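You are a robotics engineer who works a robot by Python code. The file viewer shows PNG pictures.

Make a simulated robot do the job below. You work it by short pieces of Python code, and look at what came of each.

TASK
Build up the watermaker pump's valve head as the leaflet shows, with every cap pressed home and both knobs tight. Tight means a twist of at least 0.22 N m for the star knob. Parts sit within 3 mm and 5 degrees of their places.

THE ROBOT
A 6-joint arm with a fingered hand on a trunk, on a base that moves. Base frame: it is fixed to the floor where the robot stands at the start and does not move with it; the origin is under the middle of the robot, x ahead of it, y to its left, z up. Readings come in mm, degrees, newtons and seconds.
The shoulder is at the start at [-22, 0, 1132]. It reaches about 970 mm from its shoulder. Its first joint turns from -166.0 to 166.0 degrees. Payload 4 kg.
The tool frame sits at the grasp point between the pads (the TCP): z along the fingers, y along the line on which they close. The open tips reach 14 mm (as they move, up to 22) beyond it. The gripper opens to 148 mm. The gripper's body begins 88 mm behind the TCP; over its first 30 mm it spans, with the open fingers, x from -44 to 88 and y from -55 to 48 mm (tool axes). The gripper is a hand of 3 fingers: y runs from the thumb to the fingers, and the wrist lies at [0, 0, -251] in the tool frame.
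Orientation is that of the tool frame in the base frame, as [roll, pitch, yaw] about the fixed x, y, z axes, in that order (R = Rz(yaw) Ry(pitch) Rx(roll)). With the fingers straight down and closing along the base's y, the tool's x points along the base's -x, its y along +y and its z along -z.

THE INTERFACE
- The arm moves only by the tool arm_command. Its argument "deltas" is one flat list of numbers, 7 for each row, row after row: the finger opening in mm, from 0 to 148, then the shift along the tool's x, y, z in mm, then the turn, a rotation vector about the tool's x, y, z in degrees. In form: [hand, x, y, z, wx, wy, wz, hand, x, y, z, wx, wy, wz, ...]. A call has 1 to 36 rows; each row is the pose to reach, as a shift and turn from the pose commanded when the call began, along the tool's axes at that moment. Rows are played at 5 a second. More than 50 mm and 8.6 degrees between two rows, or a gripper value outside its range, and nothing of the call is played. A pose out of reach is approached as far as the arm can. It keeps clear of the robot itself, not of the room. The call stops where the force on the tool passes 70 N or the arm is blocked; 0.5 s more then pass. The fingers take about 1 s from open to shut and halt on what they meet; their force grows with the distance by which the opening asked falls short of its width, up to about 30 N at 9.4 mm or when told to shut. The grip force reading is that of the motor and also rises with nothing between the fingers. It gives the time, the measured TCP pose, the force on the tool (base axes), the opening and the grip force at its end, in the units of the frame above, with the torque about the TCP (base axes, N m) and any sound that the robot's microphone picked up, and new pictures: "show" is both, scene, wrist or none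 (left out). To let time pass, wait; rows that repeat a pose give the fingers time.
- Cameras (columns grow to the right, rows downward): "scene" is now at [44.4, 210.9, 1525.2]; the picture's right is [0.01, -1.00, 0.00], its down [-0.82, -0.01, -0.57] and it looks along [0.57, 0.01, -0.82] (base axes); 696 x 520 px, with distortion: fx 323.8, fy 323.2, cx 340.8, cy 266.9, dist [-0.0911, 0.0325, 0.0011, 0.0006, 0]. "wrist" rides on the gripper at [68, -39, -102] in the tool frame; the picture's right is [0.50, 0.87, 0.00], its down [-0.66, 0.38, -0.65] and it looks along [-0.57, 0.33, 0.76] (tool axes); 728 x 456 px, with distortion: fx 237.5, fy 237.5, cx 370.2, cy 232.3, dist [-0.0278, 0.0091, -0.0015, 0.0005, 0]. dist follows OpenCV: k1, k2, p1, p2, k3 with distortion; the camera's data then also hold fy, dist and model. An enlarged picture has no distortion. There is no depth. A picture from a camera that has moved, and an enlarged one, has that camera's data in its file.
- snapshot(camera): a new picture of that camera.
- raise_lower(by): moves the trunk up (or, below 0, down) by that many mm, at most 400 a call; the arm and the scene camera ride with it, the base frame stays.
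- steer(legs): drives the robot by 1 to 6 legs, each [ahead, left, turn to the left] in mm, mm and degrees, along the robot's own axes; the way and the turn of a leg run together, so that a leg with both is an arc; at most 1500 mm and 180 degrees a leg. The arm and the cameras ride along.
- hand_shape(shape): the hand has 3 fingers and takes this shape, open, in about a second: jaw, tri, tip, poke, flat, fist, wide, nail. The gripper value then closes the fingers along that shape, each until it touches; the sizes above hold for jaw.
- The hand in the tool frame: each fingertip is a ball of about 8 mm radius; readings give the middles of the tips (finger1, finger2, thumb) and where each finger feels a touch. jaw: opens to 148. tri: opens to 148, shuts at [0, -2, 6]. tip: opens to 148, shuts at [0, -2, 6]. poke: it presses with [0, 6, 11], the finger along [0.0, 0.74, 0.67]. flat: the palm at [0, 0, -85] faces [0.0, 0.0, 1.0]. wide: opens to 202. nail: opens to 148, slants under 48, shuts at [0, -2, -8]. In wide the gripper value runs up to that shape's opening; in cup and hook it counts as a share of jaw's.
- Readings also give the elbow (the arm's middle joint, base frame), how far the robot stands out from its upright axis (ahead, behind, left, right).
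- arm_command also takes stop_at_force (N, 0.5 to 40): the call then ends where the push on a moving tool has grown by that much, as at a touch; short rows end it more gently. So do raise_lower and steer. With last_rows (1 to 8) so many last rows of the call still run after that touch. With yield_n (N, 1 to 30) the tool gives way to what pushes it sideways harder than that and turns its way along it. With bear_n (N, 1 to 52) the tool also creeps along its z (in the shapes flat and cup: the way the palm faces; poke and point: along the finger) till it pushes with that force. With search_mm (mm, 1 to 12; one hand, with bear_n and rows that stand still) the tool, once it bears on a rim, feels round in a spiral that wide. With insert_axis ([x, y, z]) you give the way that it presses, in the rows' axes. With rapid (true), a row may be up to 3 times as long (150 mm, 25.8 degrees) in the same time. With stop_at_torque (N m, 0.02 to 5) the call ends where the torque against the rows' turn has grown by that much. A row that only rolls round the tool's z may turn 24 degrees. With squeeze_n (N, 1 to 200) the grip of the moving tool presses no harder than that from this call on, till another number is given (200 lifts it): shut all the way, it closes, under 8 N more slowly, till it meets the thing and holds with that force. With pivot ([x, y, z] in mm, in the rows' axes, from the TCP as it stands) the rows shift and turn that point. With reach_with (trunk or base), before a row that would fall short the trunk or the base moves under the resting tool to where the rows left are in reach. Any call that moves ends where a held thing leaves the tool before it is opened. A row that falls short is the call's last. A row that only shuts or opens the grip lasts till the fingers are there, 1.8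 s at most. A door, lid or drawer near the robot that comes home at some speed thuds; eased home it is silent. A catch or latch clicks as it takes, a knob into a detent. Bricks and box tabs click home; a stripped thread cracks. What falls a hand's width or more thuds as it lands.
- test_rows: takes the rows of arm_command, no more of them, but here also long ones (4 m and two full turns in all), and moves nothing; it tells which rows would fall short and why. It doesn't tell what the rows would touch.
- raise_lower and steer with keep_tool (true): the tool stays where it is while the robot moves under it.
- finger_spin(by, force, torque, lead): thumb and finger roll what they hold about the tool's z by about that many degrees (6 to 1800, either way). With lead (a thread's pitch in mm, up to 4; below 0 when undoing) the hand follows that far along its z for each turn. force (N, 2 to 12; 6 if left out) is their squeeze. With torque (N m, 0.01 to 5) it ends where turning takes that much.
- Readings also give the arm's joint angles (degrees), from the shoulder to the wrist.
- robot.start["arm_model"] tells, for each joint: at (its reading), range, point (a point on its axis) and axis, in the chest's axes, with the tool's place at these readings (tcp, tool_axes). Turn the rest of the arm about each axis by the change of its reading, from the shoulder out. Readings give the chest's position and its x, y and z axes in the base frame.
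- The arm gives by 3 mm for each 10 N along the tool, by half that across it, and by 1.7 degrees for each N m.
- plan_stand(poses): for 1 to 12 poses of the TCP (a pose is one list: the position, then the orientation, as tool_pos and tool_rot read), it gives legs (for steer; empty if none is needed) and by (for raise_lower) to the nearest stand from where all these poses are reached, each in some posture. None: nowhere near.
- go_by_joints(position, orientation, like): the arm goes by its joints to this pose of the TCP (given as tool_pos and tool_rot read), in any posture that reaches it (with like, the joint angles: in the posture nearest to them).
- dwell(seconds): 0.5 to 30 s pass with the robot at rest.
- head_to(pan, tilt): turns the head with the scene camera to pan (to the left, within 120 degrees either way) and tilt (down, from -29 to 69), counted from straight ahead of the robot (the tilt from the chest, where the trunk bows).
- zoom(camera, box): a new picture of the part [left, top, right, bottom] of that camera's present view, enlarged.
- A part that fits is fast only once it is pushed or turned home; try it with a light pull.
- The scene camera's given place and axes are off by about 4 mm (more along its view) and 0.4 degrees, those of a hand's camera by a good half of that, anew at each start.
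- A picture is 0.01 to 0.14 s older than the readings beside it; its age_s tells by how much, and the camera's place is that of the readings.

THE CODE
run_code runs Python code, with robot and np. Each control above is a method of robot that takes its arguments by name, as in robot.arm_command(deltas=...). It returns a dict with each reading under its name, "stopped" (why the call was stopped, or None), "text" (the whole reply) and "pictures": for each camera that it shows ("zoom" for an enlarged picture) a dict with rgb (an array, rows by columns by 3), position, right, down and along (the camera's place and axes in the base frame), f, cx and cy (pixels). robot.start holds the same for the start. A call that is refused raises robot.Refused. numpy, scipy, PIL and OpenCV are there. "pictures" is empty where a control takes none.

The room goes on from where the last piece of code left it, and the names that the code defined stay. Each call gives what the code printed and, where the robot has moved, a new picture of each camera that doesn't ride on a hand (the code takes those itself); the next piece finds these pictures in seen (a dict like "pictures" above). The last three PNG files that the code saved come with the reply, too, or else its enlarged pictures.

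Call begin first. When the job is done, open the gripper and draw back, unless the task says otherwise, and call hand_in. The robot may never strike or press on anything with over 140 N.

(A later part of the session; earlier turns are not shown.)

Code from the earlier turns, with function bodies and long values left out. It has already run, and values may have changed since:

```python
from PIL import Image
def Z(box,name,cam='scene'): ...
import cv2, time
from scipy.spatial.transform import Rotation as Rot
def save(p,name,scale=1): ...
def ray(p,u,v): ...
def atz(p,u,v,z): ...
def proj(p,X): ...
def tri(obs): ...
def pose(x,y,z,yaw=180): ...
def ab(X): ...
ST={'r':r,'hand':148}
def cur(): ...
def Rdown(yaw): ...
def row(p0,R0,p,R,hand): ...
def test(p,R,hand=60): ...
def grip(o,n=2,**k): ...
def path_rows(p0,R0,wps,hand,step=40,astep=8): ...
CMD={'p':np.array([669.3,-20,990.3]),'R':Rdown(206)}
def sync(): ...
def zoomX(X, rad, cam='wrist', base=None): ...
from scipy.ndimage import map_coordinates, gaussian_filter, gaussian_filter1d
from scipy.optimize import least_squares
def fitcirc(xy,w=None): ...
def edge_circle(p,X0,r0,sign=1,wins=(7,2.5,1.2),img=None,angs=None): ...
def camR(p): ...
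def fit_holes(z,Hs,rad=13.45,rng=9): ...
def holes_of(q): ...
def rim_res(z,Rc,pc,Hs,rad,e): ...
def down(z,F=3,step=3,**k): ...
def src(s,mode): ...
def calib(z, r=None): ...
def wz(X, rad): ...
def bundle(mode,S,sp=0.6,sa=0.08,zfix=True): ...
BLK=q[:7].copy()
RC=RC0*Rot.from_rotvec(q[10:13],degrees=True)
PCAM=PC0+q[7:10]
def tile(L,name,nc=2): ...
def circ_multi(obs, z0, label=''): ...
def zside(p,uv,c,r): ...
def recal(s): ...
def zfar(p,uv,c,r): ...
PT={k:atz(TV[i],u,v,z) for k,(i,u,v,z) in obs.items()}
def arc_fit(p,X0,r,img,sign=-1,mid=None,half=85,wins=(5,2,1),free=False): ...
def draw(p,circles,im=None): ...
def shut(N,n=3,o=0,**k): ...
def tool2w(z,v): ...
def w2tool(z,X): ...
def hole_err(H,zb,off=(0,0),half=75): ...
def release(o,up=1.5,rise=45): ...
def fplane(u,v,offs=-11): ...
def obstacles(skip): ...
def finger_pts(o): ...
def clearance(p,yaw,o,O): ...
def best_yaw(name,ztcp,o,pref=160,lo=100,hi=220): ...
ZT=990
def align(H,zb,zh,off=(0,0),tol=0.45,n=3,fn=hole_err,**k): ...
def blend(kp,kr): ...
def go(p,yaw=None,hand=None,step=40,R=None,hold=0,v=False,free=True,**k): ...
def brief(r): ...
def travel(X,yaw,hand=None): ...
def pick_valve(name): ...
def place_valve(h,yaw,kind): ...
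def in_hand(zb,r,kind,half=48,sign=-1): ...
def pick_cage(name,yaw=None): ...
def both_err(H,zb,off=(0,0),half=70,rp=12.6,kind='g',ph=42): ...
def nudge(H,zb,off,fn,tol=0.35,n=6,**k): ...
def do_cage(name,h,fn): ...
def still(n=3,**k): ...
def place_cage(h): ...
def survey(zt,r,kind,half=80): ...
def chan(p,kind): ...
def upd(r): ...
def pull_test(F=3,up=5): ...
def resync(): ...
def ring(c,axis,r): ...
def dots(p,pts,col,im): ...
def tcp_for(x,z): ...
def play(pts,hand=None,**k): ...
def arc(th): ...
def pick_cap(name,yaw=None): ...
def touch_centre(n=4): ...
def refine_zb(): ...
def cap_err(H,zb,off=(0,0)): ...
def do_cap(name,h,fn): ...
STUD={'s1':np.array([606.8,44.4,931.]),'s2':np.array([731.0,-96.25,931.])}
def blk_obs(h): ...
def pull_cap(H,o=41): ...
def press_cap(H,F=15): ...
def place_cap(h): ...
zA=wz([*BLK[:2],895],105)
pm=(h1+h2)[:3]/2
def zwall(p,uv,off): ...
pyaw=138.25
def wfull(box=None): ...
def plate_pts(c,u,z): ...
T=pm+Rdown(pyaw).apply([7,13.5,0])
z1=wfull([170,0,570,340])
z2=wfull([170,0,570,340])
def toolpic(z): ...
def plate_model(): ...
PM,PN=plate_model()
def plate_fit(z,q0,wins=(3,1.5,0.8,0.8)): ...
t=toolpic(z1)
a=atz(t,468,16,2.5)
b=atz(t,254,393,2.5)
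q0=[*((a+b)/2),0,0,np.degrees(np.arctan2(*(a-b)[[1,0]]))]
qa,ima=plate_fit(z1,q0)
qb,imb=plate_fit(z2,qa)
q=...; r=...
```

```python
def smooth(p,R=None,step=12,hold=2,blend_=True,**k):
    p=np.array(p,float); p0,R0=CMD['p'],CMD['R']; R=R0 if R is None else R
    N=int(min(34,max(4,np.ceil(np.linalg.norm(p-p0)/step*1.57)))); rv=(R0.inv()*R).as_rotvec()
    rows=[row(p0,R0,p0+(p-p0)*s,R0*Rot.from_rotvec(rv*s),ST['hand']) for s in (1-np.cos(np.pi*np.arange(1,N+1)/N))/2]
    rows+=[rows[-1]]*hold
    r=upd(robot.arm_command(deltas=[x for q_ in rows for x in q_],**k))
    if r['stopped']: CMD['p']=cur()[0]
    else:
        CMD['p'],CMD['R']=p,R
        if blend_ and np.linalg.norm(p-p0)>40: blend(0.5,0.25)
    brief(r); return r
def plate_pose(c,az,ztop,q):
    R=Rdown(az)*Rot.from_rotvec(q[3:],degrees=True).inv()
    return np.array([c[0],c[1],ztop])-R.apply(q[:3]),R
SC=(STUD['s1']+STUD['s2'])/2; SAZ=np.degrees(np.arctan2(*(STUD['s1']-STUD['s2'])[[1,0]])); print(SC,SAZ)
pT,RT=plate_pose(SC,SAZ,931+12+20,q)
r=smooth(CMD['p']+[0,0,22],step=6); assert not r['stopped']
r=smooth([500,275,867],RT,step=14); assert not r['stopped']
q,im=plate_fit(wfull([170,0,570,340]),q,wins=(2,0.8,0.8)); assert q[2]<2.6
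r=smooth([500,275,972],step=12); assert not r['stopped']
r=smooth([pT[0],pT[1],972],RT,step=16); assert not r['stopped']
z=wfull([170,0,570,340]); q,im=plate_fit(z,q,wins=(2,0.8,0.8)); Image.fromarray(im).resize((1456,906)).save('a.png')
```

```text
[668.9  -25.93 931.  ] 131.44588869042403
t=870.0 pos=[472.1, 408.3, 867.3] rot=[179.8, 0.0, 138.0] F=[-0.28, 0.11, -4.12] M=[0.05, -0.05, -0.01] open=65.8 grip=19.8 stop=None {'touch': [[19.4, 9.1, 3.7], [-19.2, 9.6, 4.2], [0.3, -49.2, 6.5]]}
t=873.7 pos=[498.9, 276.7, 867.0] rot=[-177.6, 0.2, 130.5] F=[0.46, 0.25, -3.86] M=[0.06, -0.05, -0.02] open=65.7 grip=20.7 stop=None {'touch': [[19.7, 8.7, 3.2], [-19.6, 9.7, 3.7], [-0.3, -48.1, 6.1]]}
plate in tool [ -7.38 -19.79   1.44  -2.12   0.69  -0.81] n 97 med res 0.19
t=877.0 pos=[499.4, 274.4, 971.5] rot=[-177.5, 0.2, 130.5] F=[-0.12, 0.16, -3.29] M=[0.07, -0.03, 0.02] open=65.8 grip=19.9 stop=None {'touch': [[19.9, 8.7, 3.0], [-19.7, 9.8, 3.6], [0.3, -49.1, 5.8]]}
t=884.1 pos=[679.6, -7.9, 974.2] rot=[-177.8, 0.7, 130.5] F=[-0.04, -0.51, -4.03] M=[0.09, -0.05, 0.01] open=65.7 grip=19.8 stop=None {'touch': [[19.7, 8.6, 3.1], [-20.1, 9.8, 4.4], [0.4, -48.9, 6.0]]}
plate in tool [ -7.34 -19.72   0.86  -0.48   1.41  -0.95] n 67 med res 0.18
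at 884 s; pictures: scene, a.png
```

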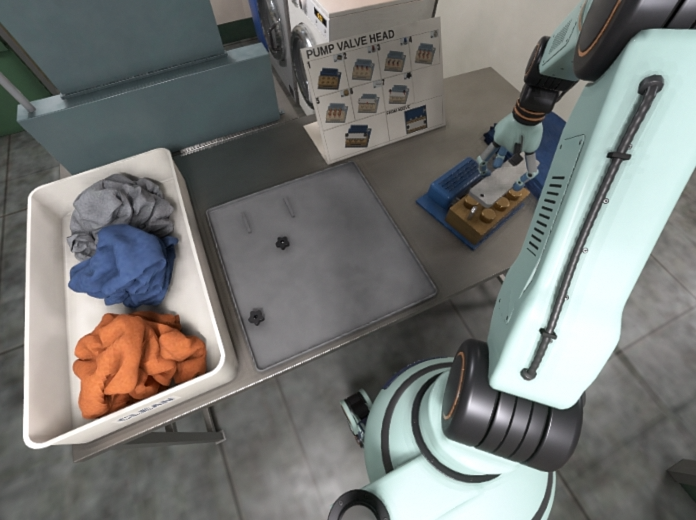

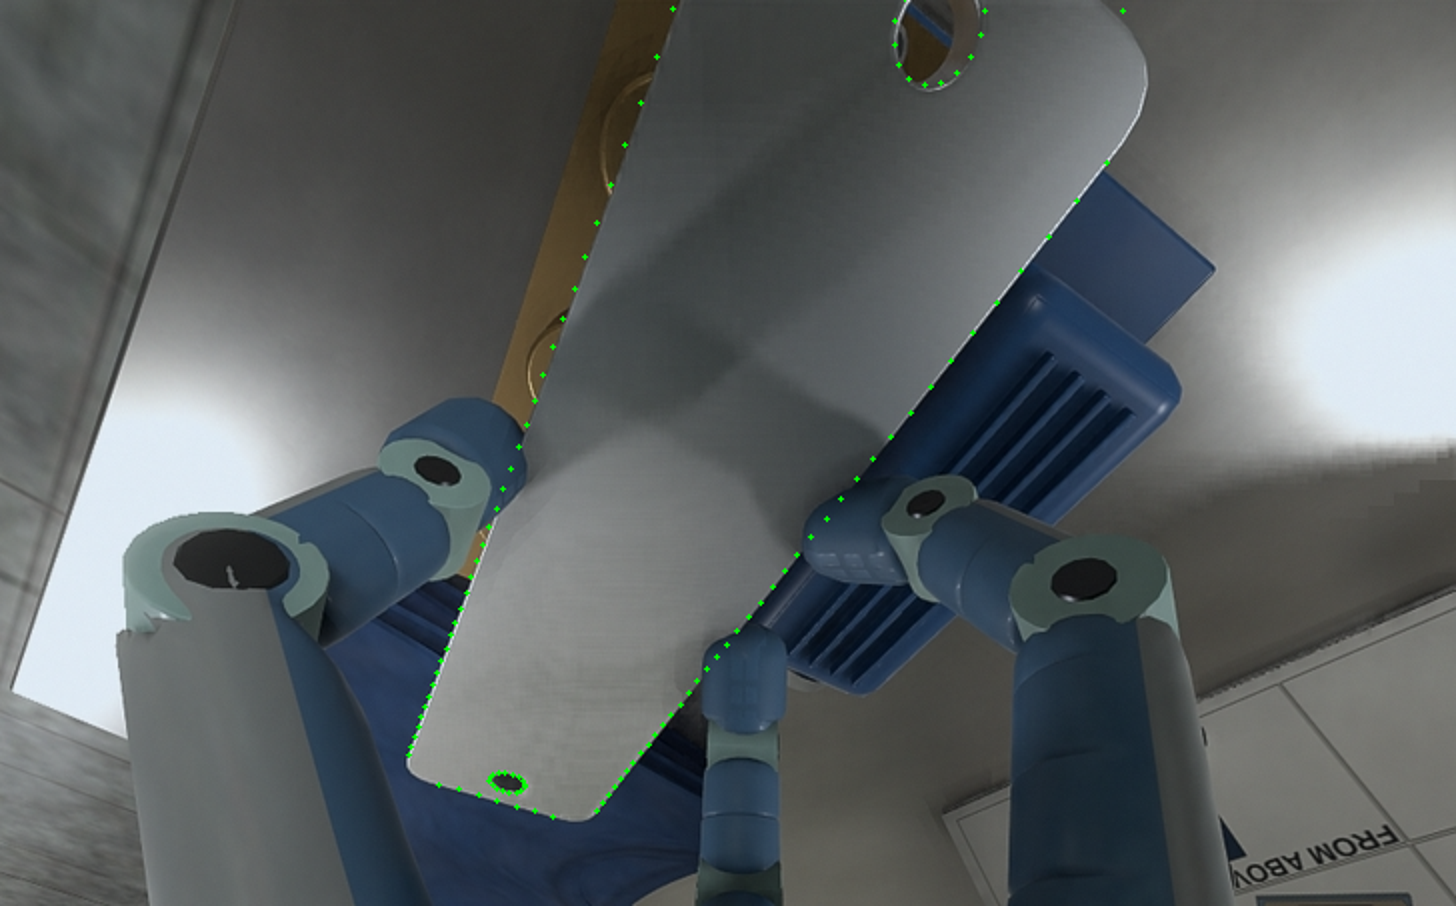

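```python
q=np.array([-7.4,-19.8,1.45,-2.1,1.0,-0.87])
pT,RT=plate_pose(SC,SAZ,931+12+5,q)
r=smooth(pT,RT,step=5,hold=3,stop_at_force=4)
zf=wfull([170,0,570,340]); Rp=zf['tR']*Rot.from_rotvec(q[3:],degrees=True); cp=tool2w(zf,q[:3])
hA=cp+Rp.apply([94,0,0]); hB=cp+Rp.apply([-94,0,0]); print(hA-STUD['s1'],hB-STUD['s2'])
zn=wfull([395,0,475,50])
imn=draw(zn,[(STUD['s1'],3.3,(255,255,0)),(hA,5.25,(0,255,0)),(hA-[0,0,11.7],5,(255,0,255))])
imf=dots(toolpic(zf),q[:3]+Rot.from_rotvec(q[3:],degrees=True).apply(PM),(0,255,0),zf['rgb'].copy())
s1=zoomX(STUD['s1']+[0,0,5],35,cam='scene'); s2=zoomX(STUD['s2']+[0,0,5],35,cam='scene')
tile([imf,imn,s1,s2],'a')
```

```text
t=886.6 pos=[679.4, -8.8, 946.9] rot=[-177.8, 0.7, 130.5] F=[0.1, 0.07, -4.19] M=[0.05, -0.06, -0.03] open=65.7 grip=20.3 stop=None {'touch': [[19.8, 8.9, 3.0], [-19.0, 10.0, 3.8], [-0.5, -49.4, 5.8]]}
[-0.26 -0.59 16.35] [-0.24 -1.06 15.69]
at 887 s; pictures: scene, a.png
```

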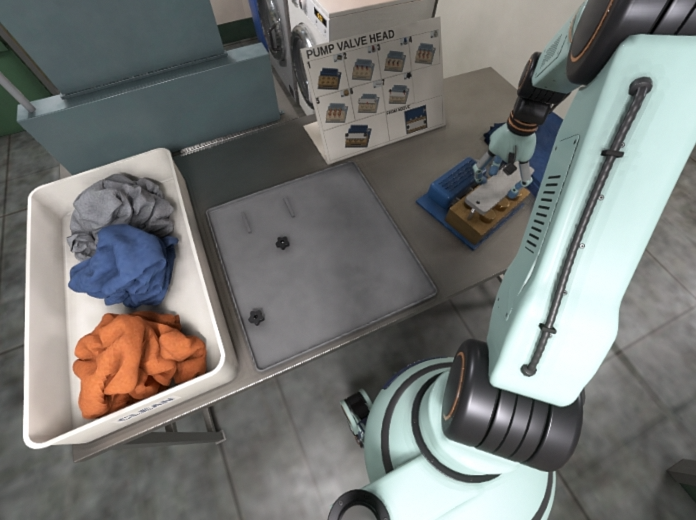

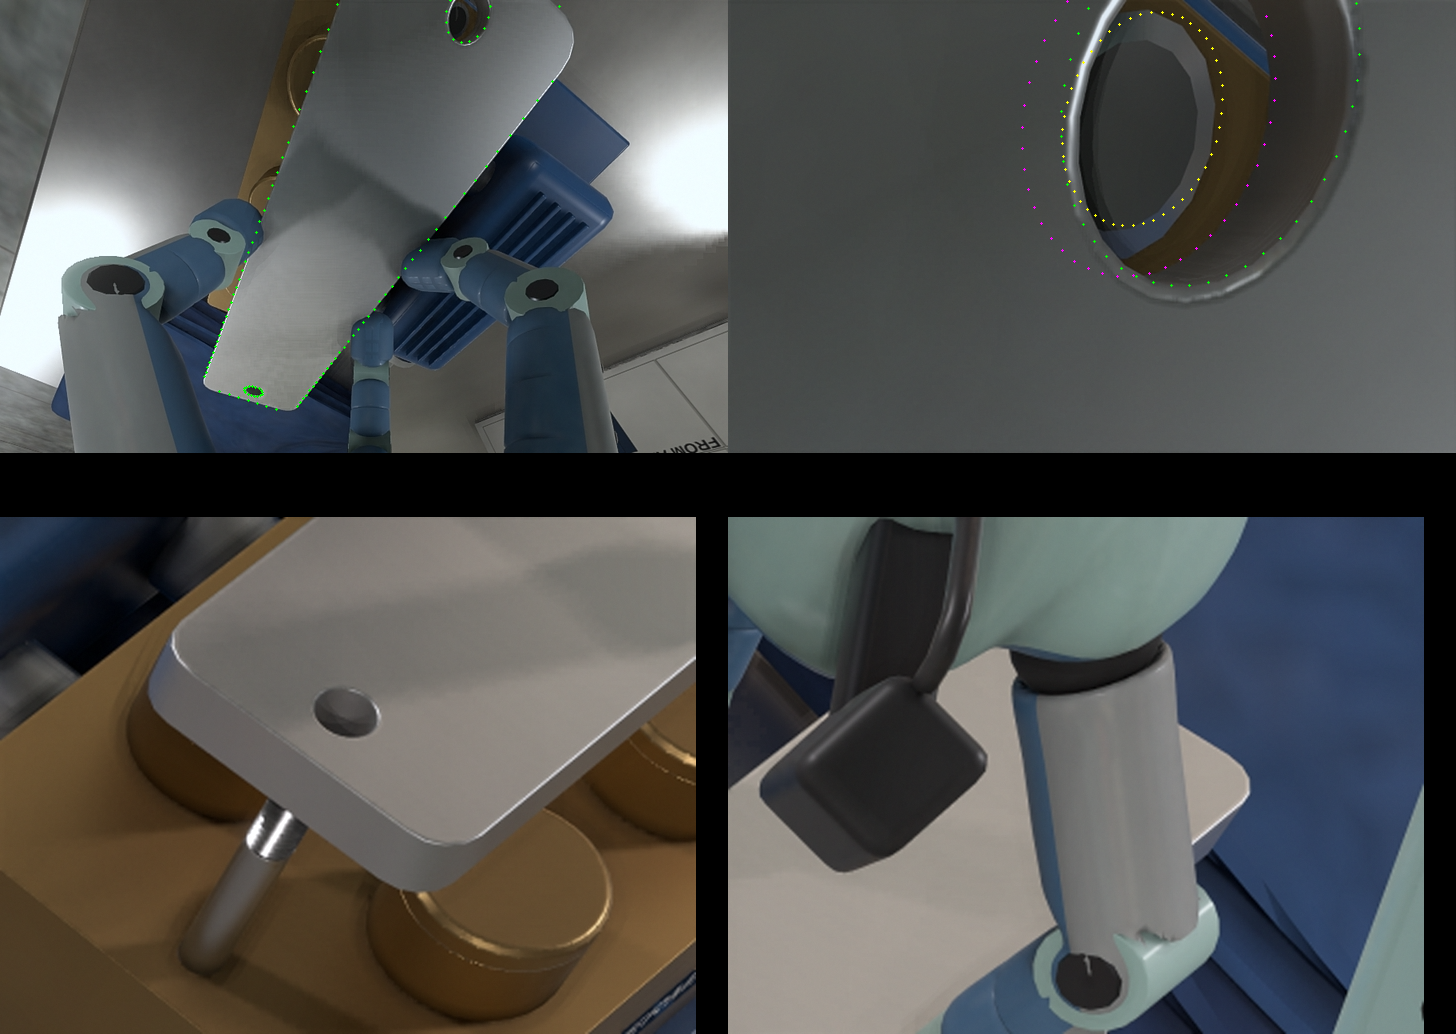

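```python
CMD['p']=CMD['p']; p=CMD['p']+[0.2,0.6,0]
go(p,R=CMD['R'],hold=1)
r=down(930,F=3,step=1.2,v=True)
zn=wfull([395,0,475,50]); zf=wfull([170,0,570,340]); zq=wz(STUD['s2'],40)
tile([zf,zn,zq],'a')
```

```text
t=890.6 pos=[679.4, -7.4, 929.4] rot=[-177.8, 0.7, 130.5] F=[0.0, 1.0, -3.9] M=[0.08, -0.07, 0.01] open=65.7 grip=19.7 stop=None {'touch': [[19.6, 8.3, 3.9], [-19.0, 8.2, 3.6], [0.1, -49.6, 6.0]]}
at 891 s; pictures: scene, a.png
```

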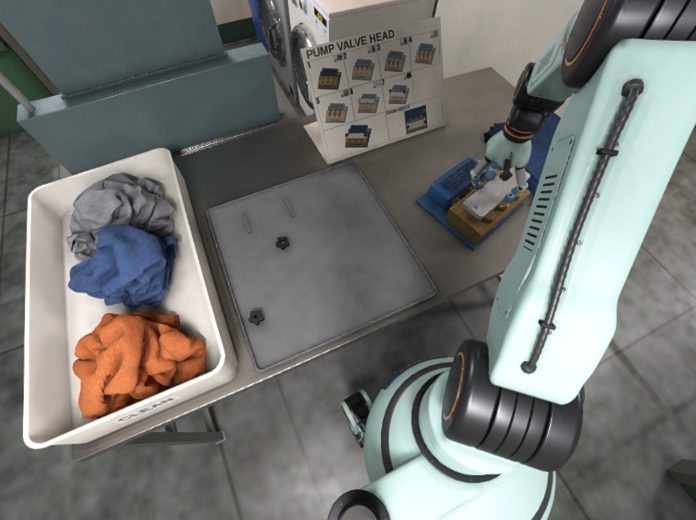

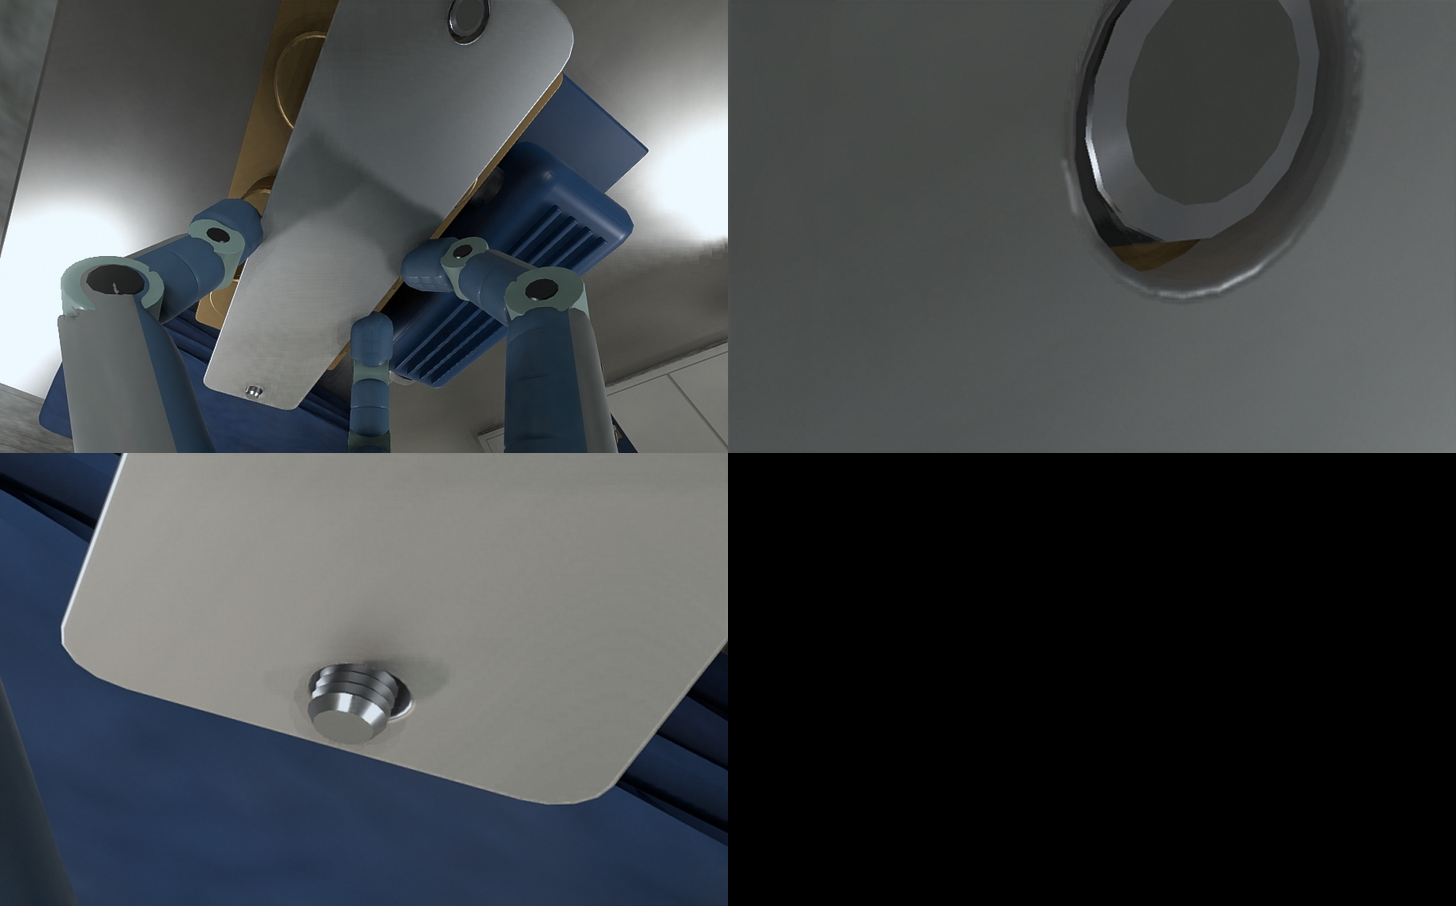

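```python
r=down(907,F=5,step=1.2,v=True)
r=upd(robot.dwell(seconds=0.6)); brief(r)
assert r['tool_pos'][2]<916.5
r=go(CMD['p']+[0,0,0.5],R=CMD['R'],hand=100,hold=3,v=True)
r=go(CMD['p']+[0,0,20],R=CMD['R'],step=5,v=True,stop_at_force=6)
r=go([*CMD['p'][:2],985],131,step=15,hold=2); resync()
go([BLK[0]-45,BLK[1]-50,975],190,148,hold=3); zA=wz([*BLK[:2],905],112)
sA=zoomX([*BLK[:2],905],120,cam='scene')
tile([zA,sA],'a')
```

```text
t=894.1 pos=[679.8, -7.3, 917.1] rot=[-177.8, 0.8, 130.5] F=[-0.2, -0.5, -2.1] M=[0.09, -0.06, 0.0] open=65.8 grip=20.2 stop=stopped in row 15: the force on the tool changed by as much as was ask {'touch': [[20.2, 9.0, 4.0], [-19.0, 9.4, 3.3], [-0.3, -49.4, 6.5]]}
t=894.7 pos=[679.8, -7.3, 917.1] rot=[-177.8, 0.8, 130.5] F=[-0.18, 0.21, -2.19] M=[0.06, -0.07, 0.0] open=65.8 grip=20.4 stop=None {'touch': [[19.6, 9.1, 3.4], [-18.8, 8.8, 3.6], [-0.1, -48.7, 5.8]]}
Traceback (most recent call last):
  File "code85", line 4, in <module>
    assert r['tool_pos'][2]<916.5
           ^^^^^^^^^^^^^^^^^^^^^^
AssertionError
at 895 s; pictures: scene
```

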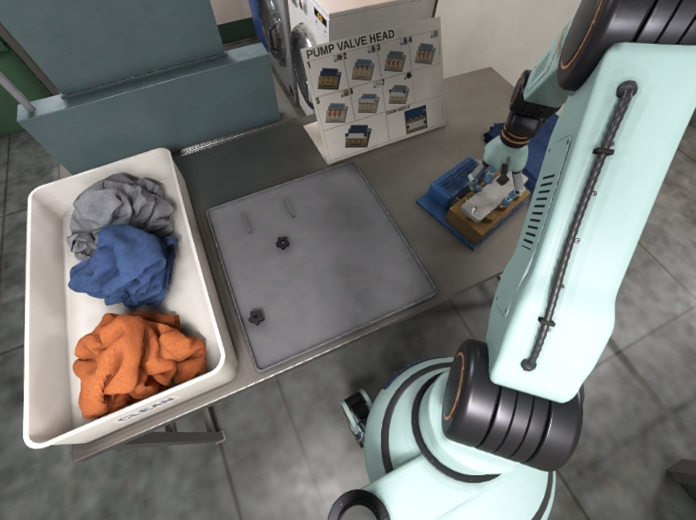

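```python
r=go(CMD['p']-[0,0,1.2],R=CMD['R'],hold=3,v=True)
r=go(CMD['p'],R=CMD['R'],hand=100,hold=3,v=True)
r=go(CMD['p']+[0,0,20],R=CMD['R'],step=5,v=True,stop_at_force=6)
r=go([*CMD['p'][:2],985],131,step=15,hold=2); resync()
go([BLK[0]-45,BLK[1]-50,980],190,148,hold=3); zA=wz([*BLK[:2],905],112)
sA=zoomX([*BLK[:2],905],120,cam='scene')
tile([zA,sA],'a')
```

```text
t=895.6 pos=[679.9, -6.9, 916.9] rot=[-177.8, 0.8, 130.5] F=[-0.33, -2.05, -0.86] M=[0.04, -0.1, 0.0] open=65.8 grip=20.6 stop=None {'touch': [[20.2, 7.5, 4.6], [-18.8, 9.3, 3.8], [-0.2, -49.8, 6.5]]}
t=897.4 pos=[679.1, -7.8, 915.9] rot=[-177.9, 0.9, 130.6] F=[0.54, -0.29, 0.16] M=[-0.02, 0.02, 0.01] open=101.9 grip=0.2 stop=None 
t=898.7 pos=[679.7, -8.0, 934.8] rot=[-177.9, 0.9, 130.6] F=[0.0, -0.1, -0.3] M=[0.02, -0.02, 0.01] open=101.9 grip=0.1 stop=None
at 903 s; pictures: scene, a.png
```

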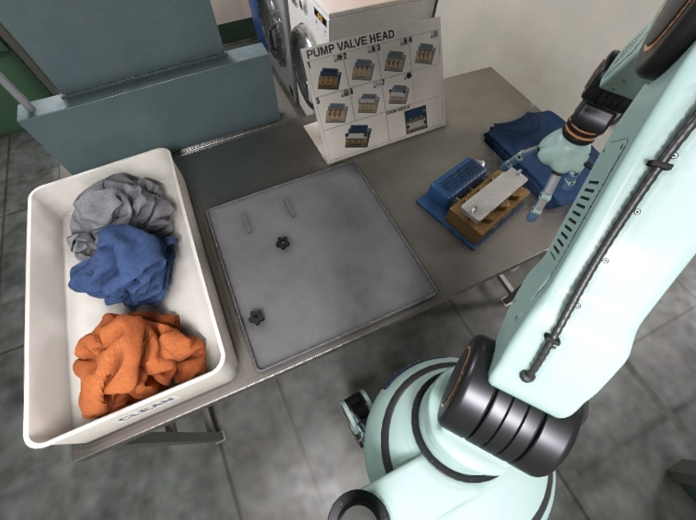

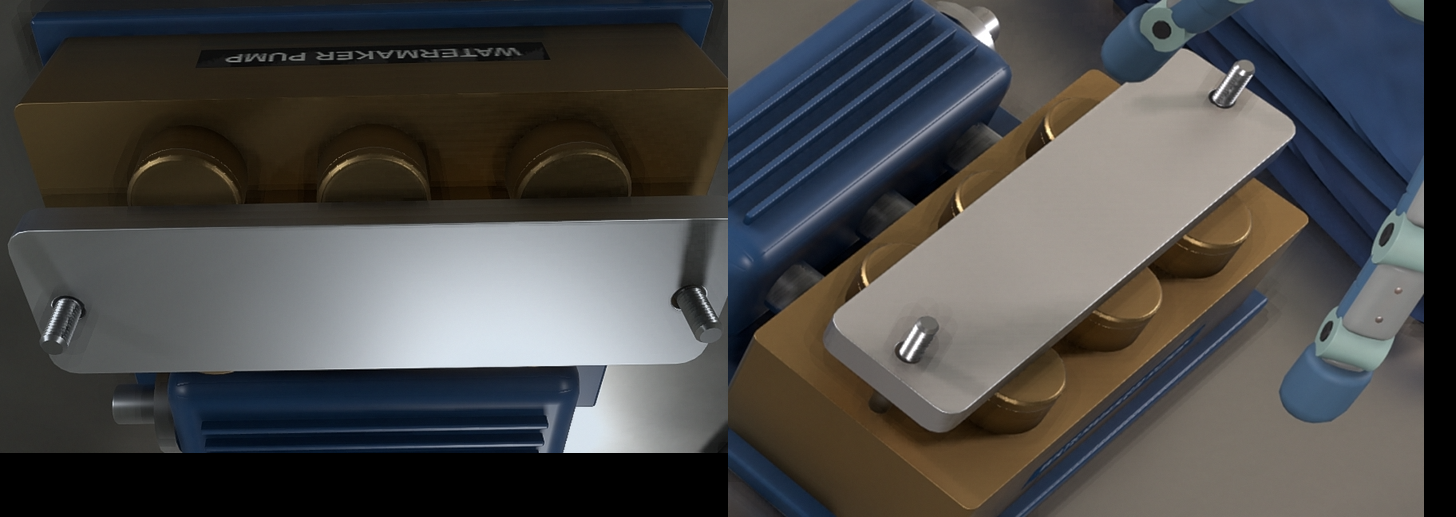

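```python
go([STUD['s1'][0]-45,STUD['s1'][1]-42,975],190,148,hold=3); zS=wz(STUD['s1']-[0,0,8],16)
X=PT['knob1']; travel(X,176,100)
go([X[0]+62,X[1]+30,900],hold=3,step=25); Ka=wz([X[0],X[1],836],30)
go([X[0]-30,X[1]-15,880],hold=3,step=25); Kb=wz([X[0],X[1],836],32)
tile([Ka,Kb,zS],'a')
```

```text
at 912 s; pictures: scene, a.png
```

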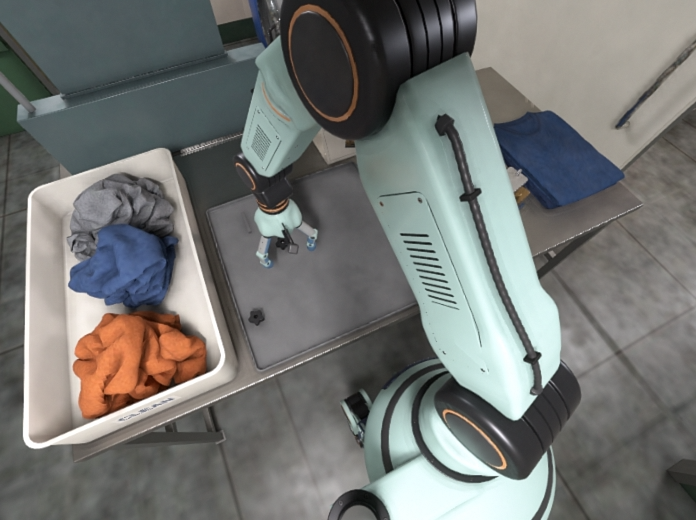

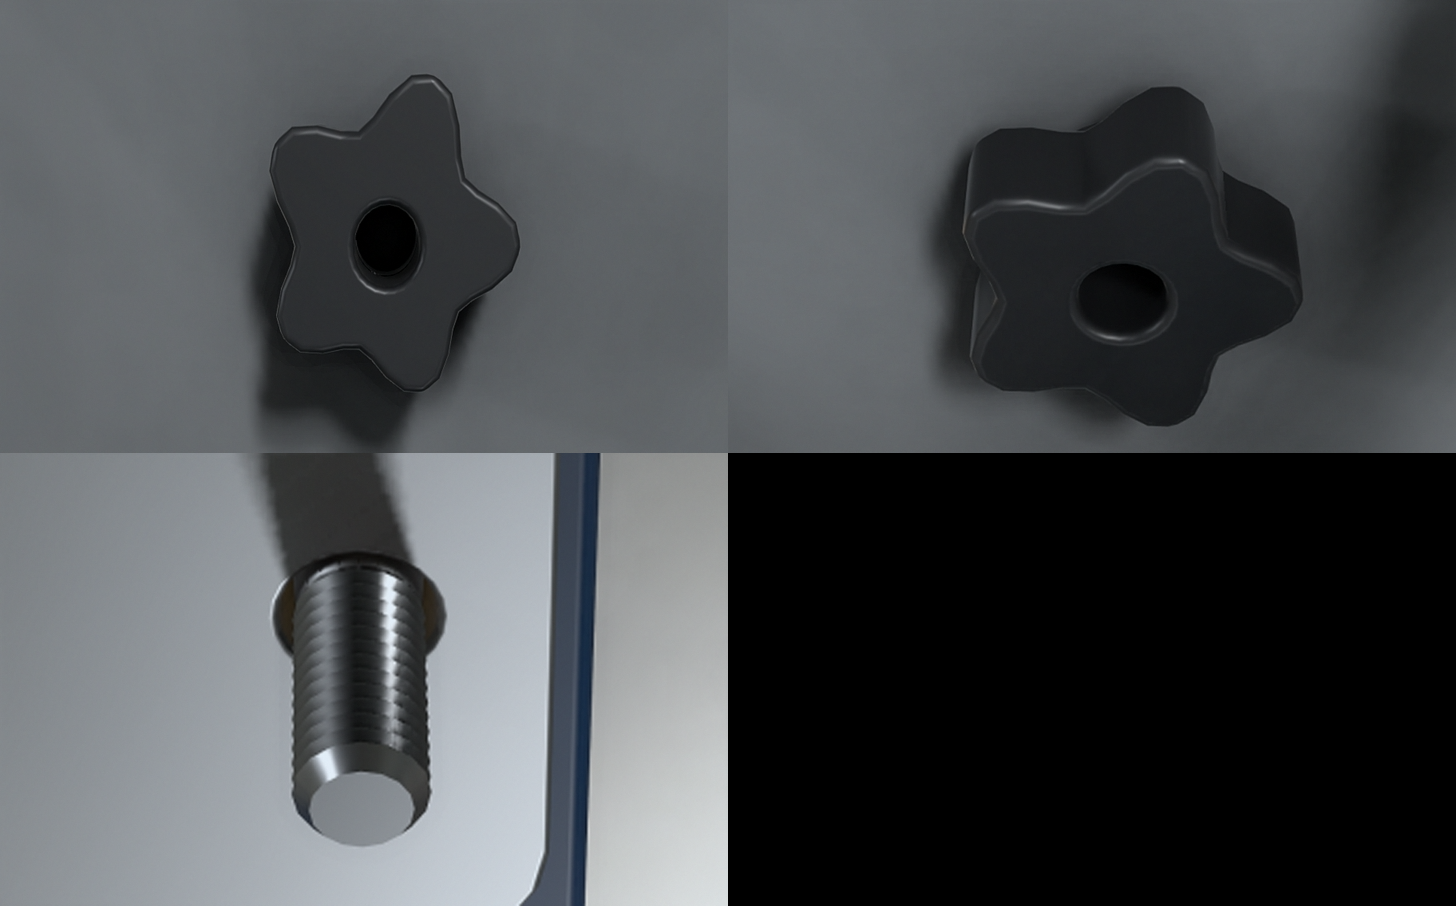

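```python
kh=circ_multi([(Ka,[(351,246),(426,246),(388,198),(388,294)]),(Kb,[(344,303),(449,303),(396,258),(396,346)])],840,'hole outer')
tipsA=[(423,76),(519,245),(415,391),(284,345),(281,134)]; valA=[(464,180),(459,312),(360,348),(294,246),(359,135)]
tipsB=[(445,158),(573,296),(433,425),(252,378),(243,215)]
for a,b in zip(tipsA,tipsB):
    X,e=tri([(Ka,*a),(Kb,*b)]); d=X-kh[:3]; print('tip',X,np.hypot(*d[:2]).round(1),np.degrees(np.arctan2(d[1],d[0])).round(0))
for a in valA:
    d=atz(Ka,*a,kh[2]-0.5)-kh[:3]; print('valley',np.hypot(*d[:2]).round(1),np.degrees(np.arctan2(d[1],d[0])).round(0))
print('bore',np.linalg.norm(atz(Ka,356,240,kh[2]-10)-atz(Ka,417,240,kh[2]-10)),np.linalg.norm(atz(Kb,350,300,kh[2]-1)-atz(Kb,439,300,kh[2]-1)))
Xt,_=tri([(Ka,423,76),(Kb,445,158)]); o,d=ray(Kb,437,87); t=np.linalg.norm(Xt[:2]-o[:2])/np.linalg.norm(d[:2]); print('bottom',(o+t*d)[2])
print('thread',[round(zside(zS,(360,v-453),STUD['s1'],4),2) for v in (570,742)])
Image.fromarray(cv2.resize(np.clip(zS['rgb'][80:420,250:480].astype(int)*1.5,0,255).astype(np.uint8),None,fx=3,fy=3,interpolation=cv2.INTER_CUBIC)).save('a.png')
```

```text
hole outer [555.25 501.36 845.41   5.19] res 0.48
tip [538.43 497.69 844.75] 17.2 -168.0
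tip [547.45 516.79 844.53] 17.3 117.0
tip [568.47 512.29 845.02] 17.2 40.0
tip [571.81 493.22 843.83] 18.5 -26.0
tip [551.2  483.83 846.36] 18.0 -103.0
valley 11.6 153.0
valley 12.0 79.0
valley 12.1 7.0
valley 12.7 -64.0
valley 12.0 -134.0
bore 8.524205973903786 8.73880598786436
bottom 832.8370135005551
thread [np.float64(916.6), np.float64(931.35)]
at 912 s; pictures: a.png
```

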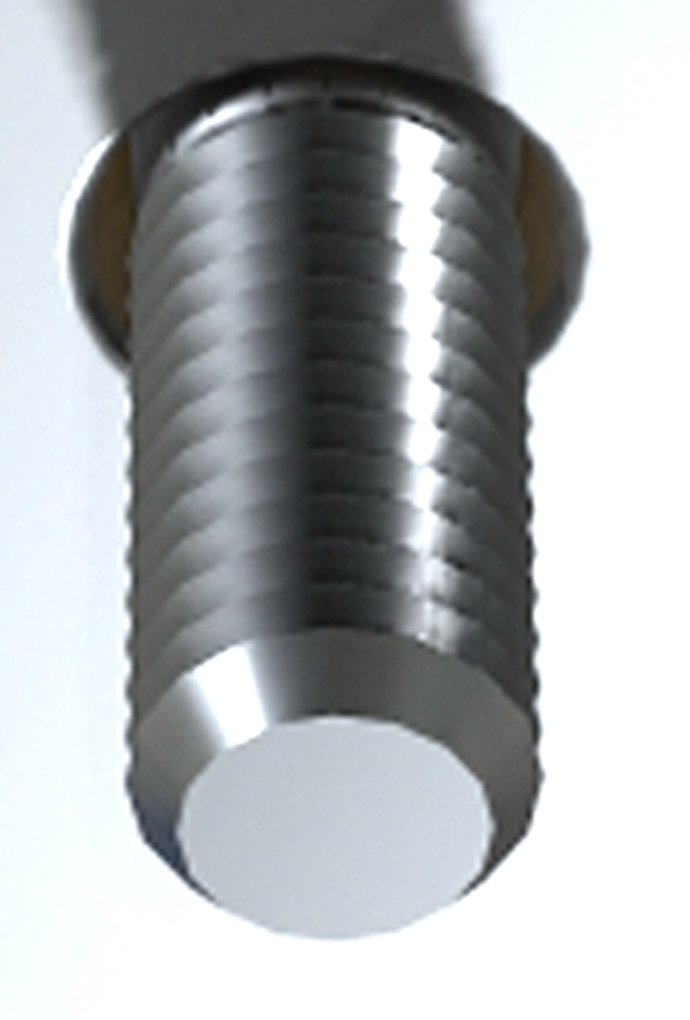

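```python
def pick_knob(c,yaw):
    go([*CMD['p'][:2],max(CMD['p'][2],885)],step=15); go([c[0],c[1],885],yaw,50,hold=3); resync()
    z=wz([c[0],c[1],840],32)
    b,rr,qq=arc_fit(z,[c[0],c[1],844.7],4.35,np.log(chan(z,'g')+8)*50,sign=1,mid=yaw+30,half=80,wins=(2.5,1.2,0.7)); print('bore',b,qq)
    im=draw(z,[(b,4.35,(0,255,0)),(b,18,(255,0,255))])
    if qq<0.5: b=np.array(c[:3])
    CMD['p']=z['tp'].copy()
    go([b[0],b[1],856],step=7,hold=1)
    r=down(835,F=2.5,step=2); assert r['stopped'] and r['tool_pos'][2]<843
    go(CMD['p']+[0,0,3],hold=1)
    r=shut(10,n=4); brief(r); print(r['fingertips'])
    r=go([b[0],b[1],850],step=3,hold=2,v=True); assert 18<r['opening']<38 and not r['stopped']
    r=go([b[0],b[1],885],step=8,hold=2,v=True); assert 18<r['opening']<38 and not r['stopped']
    return im
im=pick_knob(kh,182)
zk=wz(CMD['p']-[0,0,5],30); tile([im,zk],'a')
```

```text
bore [554.65 501.44 844.7 ] 1.0
t=917.9 pos=[555.3, 501.8, 839.7] rot=[180.0, -0.3, -177.8] F=[-0.3, 0.3, 0.9] M=[0.01, -0.02, 0.01] open=49.1 grip=0.0 stop=stopped in row 11: the force on the tool changed by as much as was ask {'touch': [None, [-28.3, 15.5, 15.0], None]}
t=920.1 pos=[555.8, 501.0, 840.7] rot=[180.0, -0.3, -177.8] F=[0.1, -0.06, 0.12] M=[-0.03, -0.02, 0.06] open=27.9 grip=10.1 stop=None {'touch': [[15.1, 7.1, 7.1], [-12.7, 10.4, 6.2], [3.8, -15.6, 5.7]]}
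[[18.4, 10.9, 6.3], [-18.2, 9.9, 5.7], [-0.7, -20.1, 5.7]]
t=921.2 pos=[555.1, 501.4, 848.0] rot=[180.0, -0.3, -177.8] F=[0.02, -0.06, 0.13] M=[0.01, 0.01, 0.03] open=27.8 grip=9.8 stop=None {'touch': [[14.9, 6.6, 5.2], [-13.5, 9.9, 4.8], [2.3, -16.1, 6.2]]}
t=922.7 pos=[555.8, 499.9, 884.4] rot=[180.0, -0.3, -177.8] F=[-0.32, 0.11, -0.58] M=[0.01, 0.0, 0.02] open=27.8 grip=10.2 stop=None {'touch': [[16.2, 7.7, 5.8], [-13.0, 10.0, 5.6], [3.0, -15.5, 6.0]]}
at 923 s; pictures: scene, a.png
```

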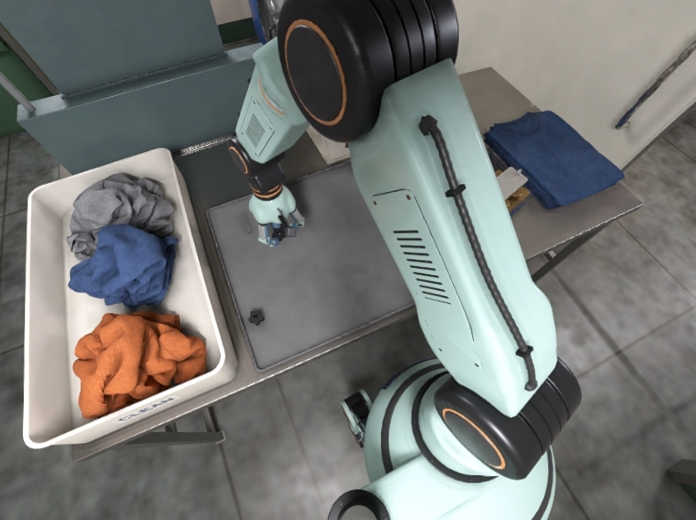

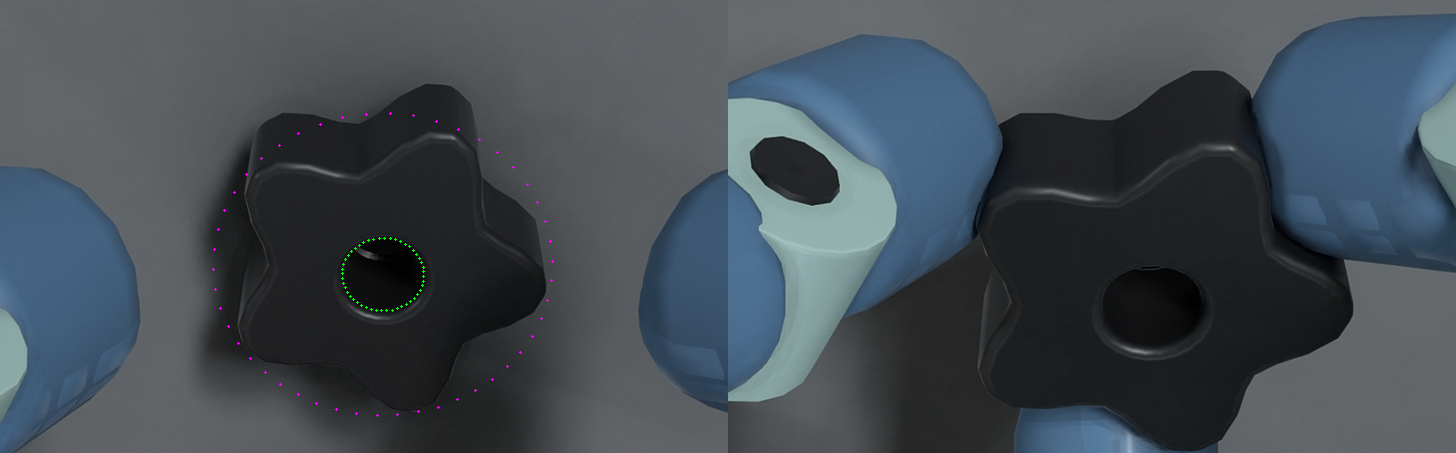

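```python
def knob_pose(z,val):
    t=toolpic(z); P0=np.array([atz(t,u,v,-3) for u,v in val]); c=P0.mean(0); a0=np.arctan2(*(P0[0]-c)[[1,0]])
    sg=np.sign(np.cross(P0[0]-c,P0[1]-c)[2])
    def pts(q):
        a=q[3]+sg*np.arange(5)*2*np.pi/5; return q[:3]+Rot.from_rotvec([q[4],q[5],0]).apply(np.c_[12.05*np.cos(a),12.05*np.sin(a),np.zeros(5)])
    s=least_squares(lambda q:np.r_[(proj(t,pts(q))-val).ravel()/2,q[4]/0.03,q[5]/0.03,(q[2]+3)/1.0],[*c,a0,0,0]); print('knob',s.x[:3],np.degrees(s.x[3:]),np.abs(s.fun).max().round(1)); return s.x
kq=knob_pose(zk,np.array([(390,196),(543,240),(523,372),(378,405),(284,301)],float))
def bore_in_hand(z,c0):
    t=toolpic(z); d=PCAM[:2]-c0[:2]
    b,rr,qq=arc_fit(t,c0,4.35,np.log(chan(z,'g')+8)*50,sign=1,mid=np.degrees(np.arctan2(d[1],d[0])),half=85,wins=(2,1.0,0.6)); print('  bore in hand',b,round(qq,2)); return b,qq
b,qq=bore_in_hand(zk,np.array([kq[0],kq[1],kq[2]+0.3]))
S=STUD['s1']; yaw=225
T=S[:2]-Rdown(yaw).apply([*b[:2],0])[:2]
go([*CMD['p'][:2],ZT],step=20,hold=1); go([T[0],T[1],ZT],yaw,step=30,hold=3); r=go([T[0],T[1],982],hold=3,v=True); print(r["joints allow a turn about the tool's z of"])
z=wz([S[0],S[1],945],34); b2,qq=bore_in_hand(z,b)
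Image.fromarray(draw(z,[(S,3,(0,255,0)),([S[0],S[1],914],5.2,(255,255,0)),(tool2w(z,b2),4.35,(255,0,255))])).resize((1456,906)).save('a.png')
```

```text
knob [ 1.87  2.78 -2.8 ] [-45.24   0.3   -1.94] 1.4
  bore in hand [ 1.76  2.86 -2.5 ] 0.98
t=929.2 pos=[610.7, 44.7, 982.5] rot=[-179.8, 0.0, -135.1] F=[-0.1, -0.31, -0.24] M=[0.0, 0.03, 0.0] open=27.0 grip=6.9 stop=None {'touch': [[15.1, 6.7, 4.9], [-13.2, 9.7, 5.5], [2.9, -16.0, 6.0]]}
[330.0, -10.0]
  bore in hand [ 1.45  2.7  -2.5 ] 1.0
at 929 s; pictures: scene, a.png
```

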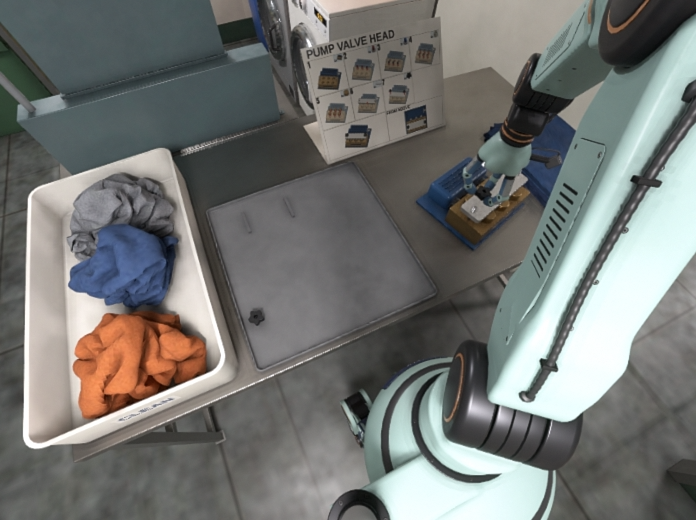

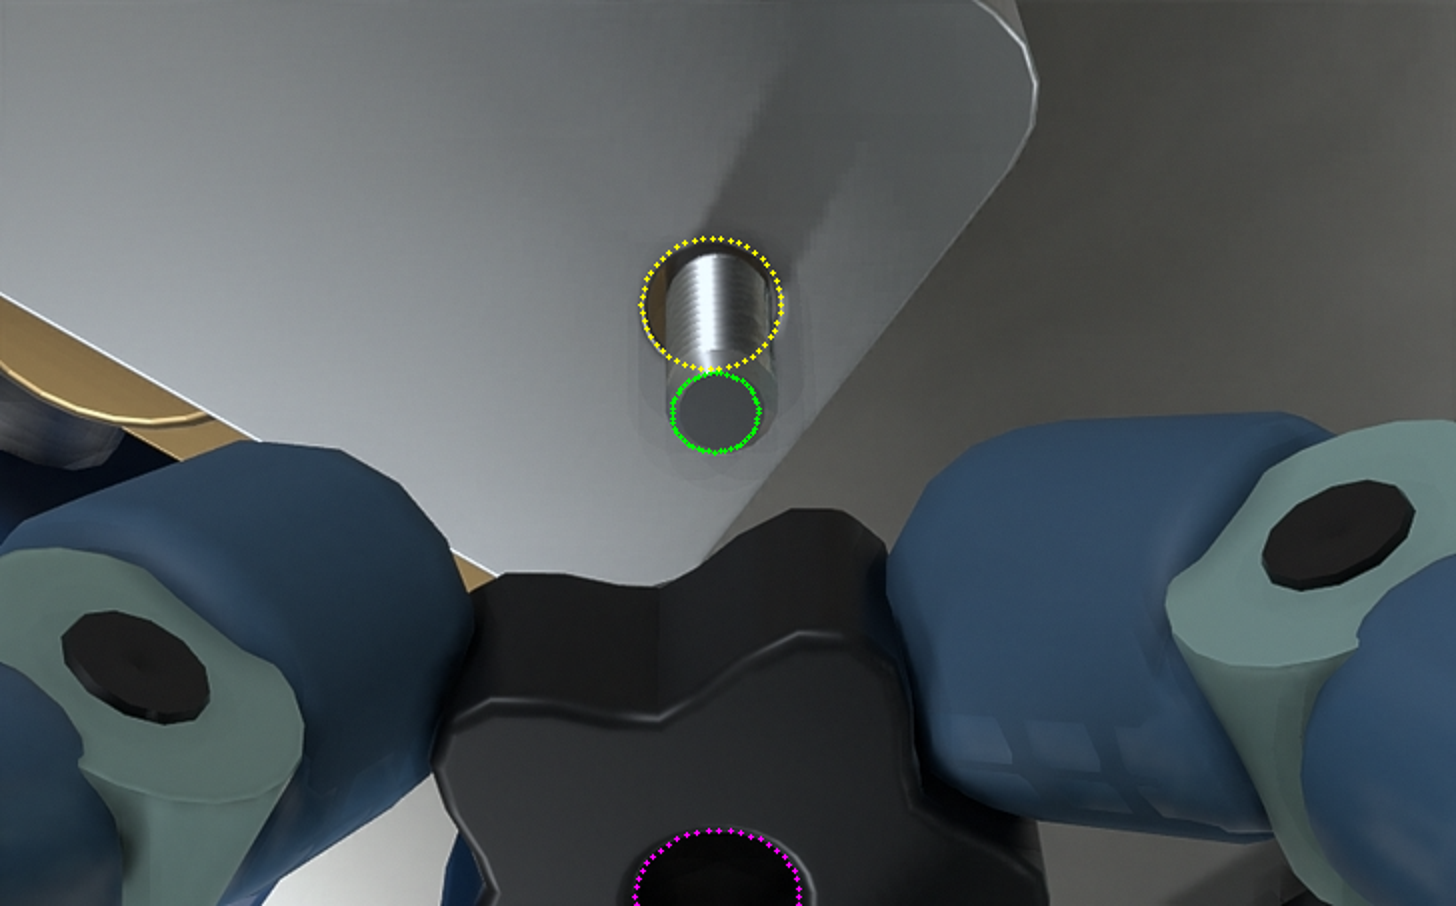

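```python
s_=atz(z,718/2,412/2,931); bw=tool2w(z,b2); e=s_[:2]-bw[:2]; print(s_,bw,e,z['tp']-CMD['p'])
p=CMD['p'].copy(); p[:2]+=e; p[2]=956; go(p,step=6,hold=2,v=True)
r=down(925,F=3,step=1.5,v=True)
z=wz([S[0],S[1],945],30); b3,qq=bore_in_hand(z,b2); print('bore-stud',tool2w(z,b3)-S)
sA=zoomX(S+[0,0,5],35,cam='scene')
tile([z,sA],'a')
```

```text
[606.55  44.44 931.  ] [607.6   44.42 984.57] [-1.06  0.02] [ 0.47 -0.09  0.08]
t=930.7 pos=[608.8, 44.9, 954.2] rot=[-179.8, 0.0, -135.1] F=[0.22, 0.16, -0.04] M=[-0.02, -0.02, 0.02] open=27.0 grip=6.9 stop=None {'touch': [[14.6, 7.5, 5.0], [-13.4, 9.1, 5.3], [3.0, -15.9, 6.4]]}
t=934.2 pos=[609.4, 44.3, 935.5] rot=[-179.8, 0.0, -135.1] F=[-0.1, -0.1, -0.6] M=[-0.03, 0.01, -0.02] open=26.9 grip=7.2 stop=stopped in row 15: the force on the tool changed by as much as was ask {'touch': [[15.9, 6.5, 6.7], [-12.1, 9.7, 6.3], [2.9, -15.9, 6.6]]}
  bore in hand [ 1.96  2.82 -2.5 ] 0.98
bore-stud [-0.73 -0.2   6.66]
at 934 s; pictures: scene, a.png
```

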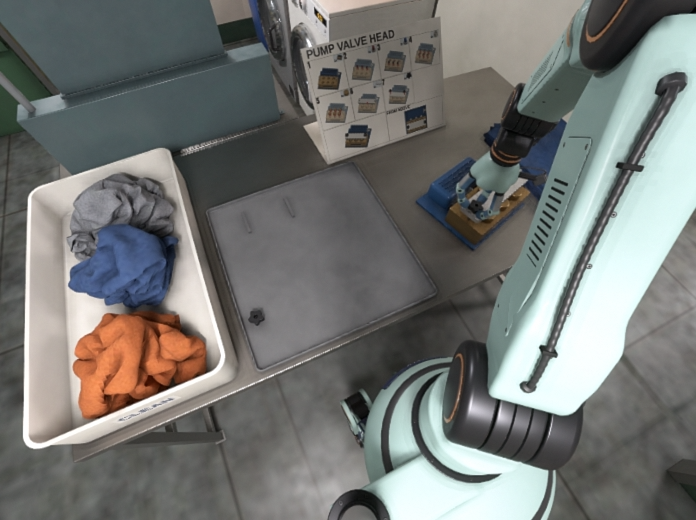

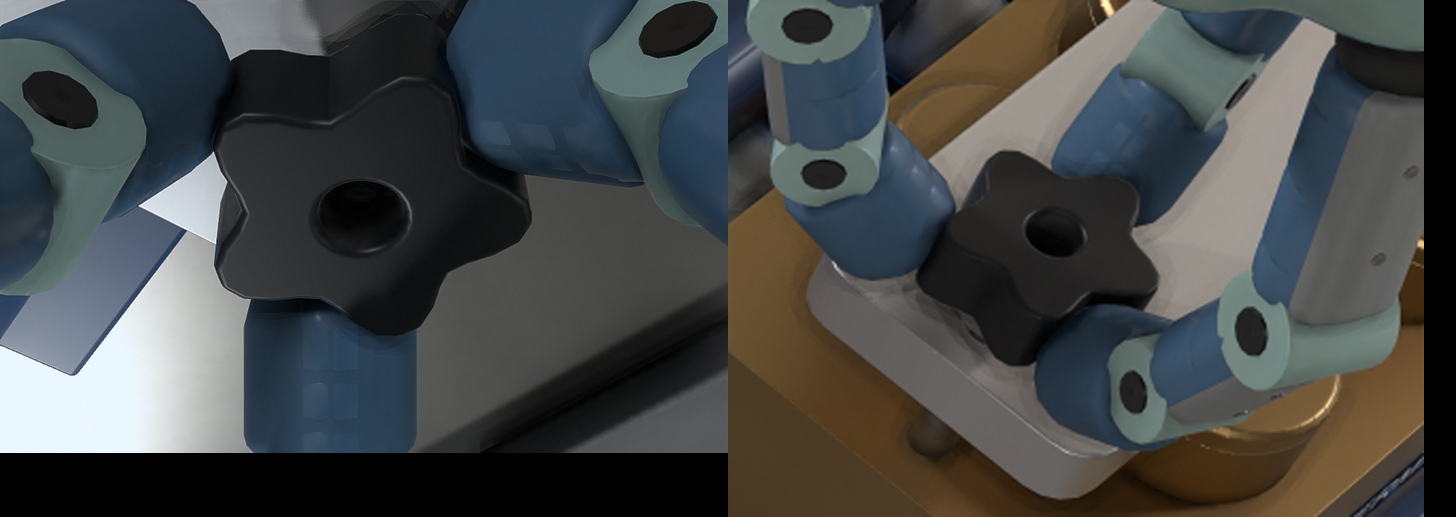

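```python
def twist(ang,stepdeg=8.5,dz=0,piv=None,**k):
    N=int(np.ceil(abs(ang)/stepdeg)); rows=[[ST['hand'],0,0,dz*i/N,0,0,ang*i/N] for i in range(1,N+1)]
    if piv is not None: k['pivot']=[float(piv[0]),float(piv[1]),0.]
    r=upd(robot.arm_command(deltas=[float(x) for q_ in rows for x in q_],**k)); sync(); ST['yaw']=r['tool_rot'][2]
    brief(r); print('   allowed',r.get("joints allow a turn about the tool's z of")); return r
r=twist(300,piv=b3,bear_n=3,stop_at_torque=0.2)
z=wz([S[0],S[1],935],30); sA=zoomX(S+[0,0,5],35,cam='scene'); tile([z,sA],'a')
```

```text
t=941.9 pos=[609.4, 47.1, 932.8] rot=[179.9, -0.1, -75.3] F=[3.3, 0.2, 2.3] M=[-0.03, -0.07, 0.06] open=27.7 grip=9.6 stop=None {'touch': [[16.1, 7.5, 4.9], [-10.2, 10.1, 6.2], [1.5, -14.7, 4.7]]}
   allowed [30.0, -310.0]
at 942 s; pictures: scene, a.png
```

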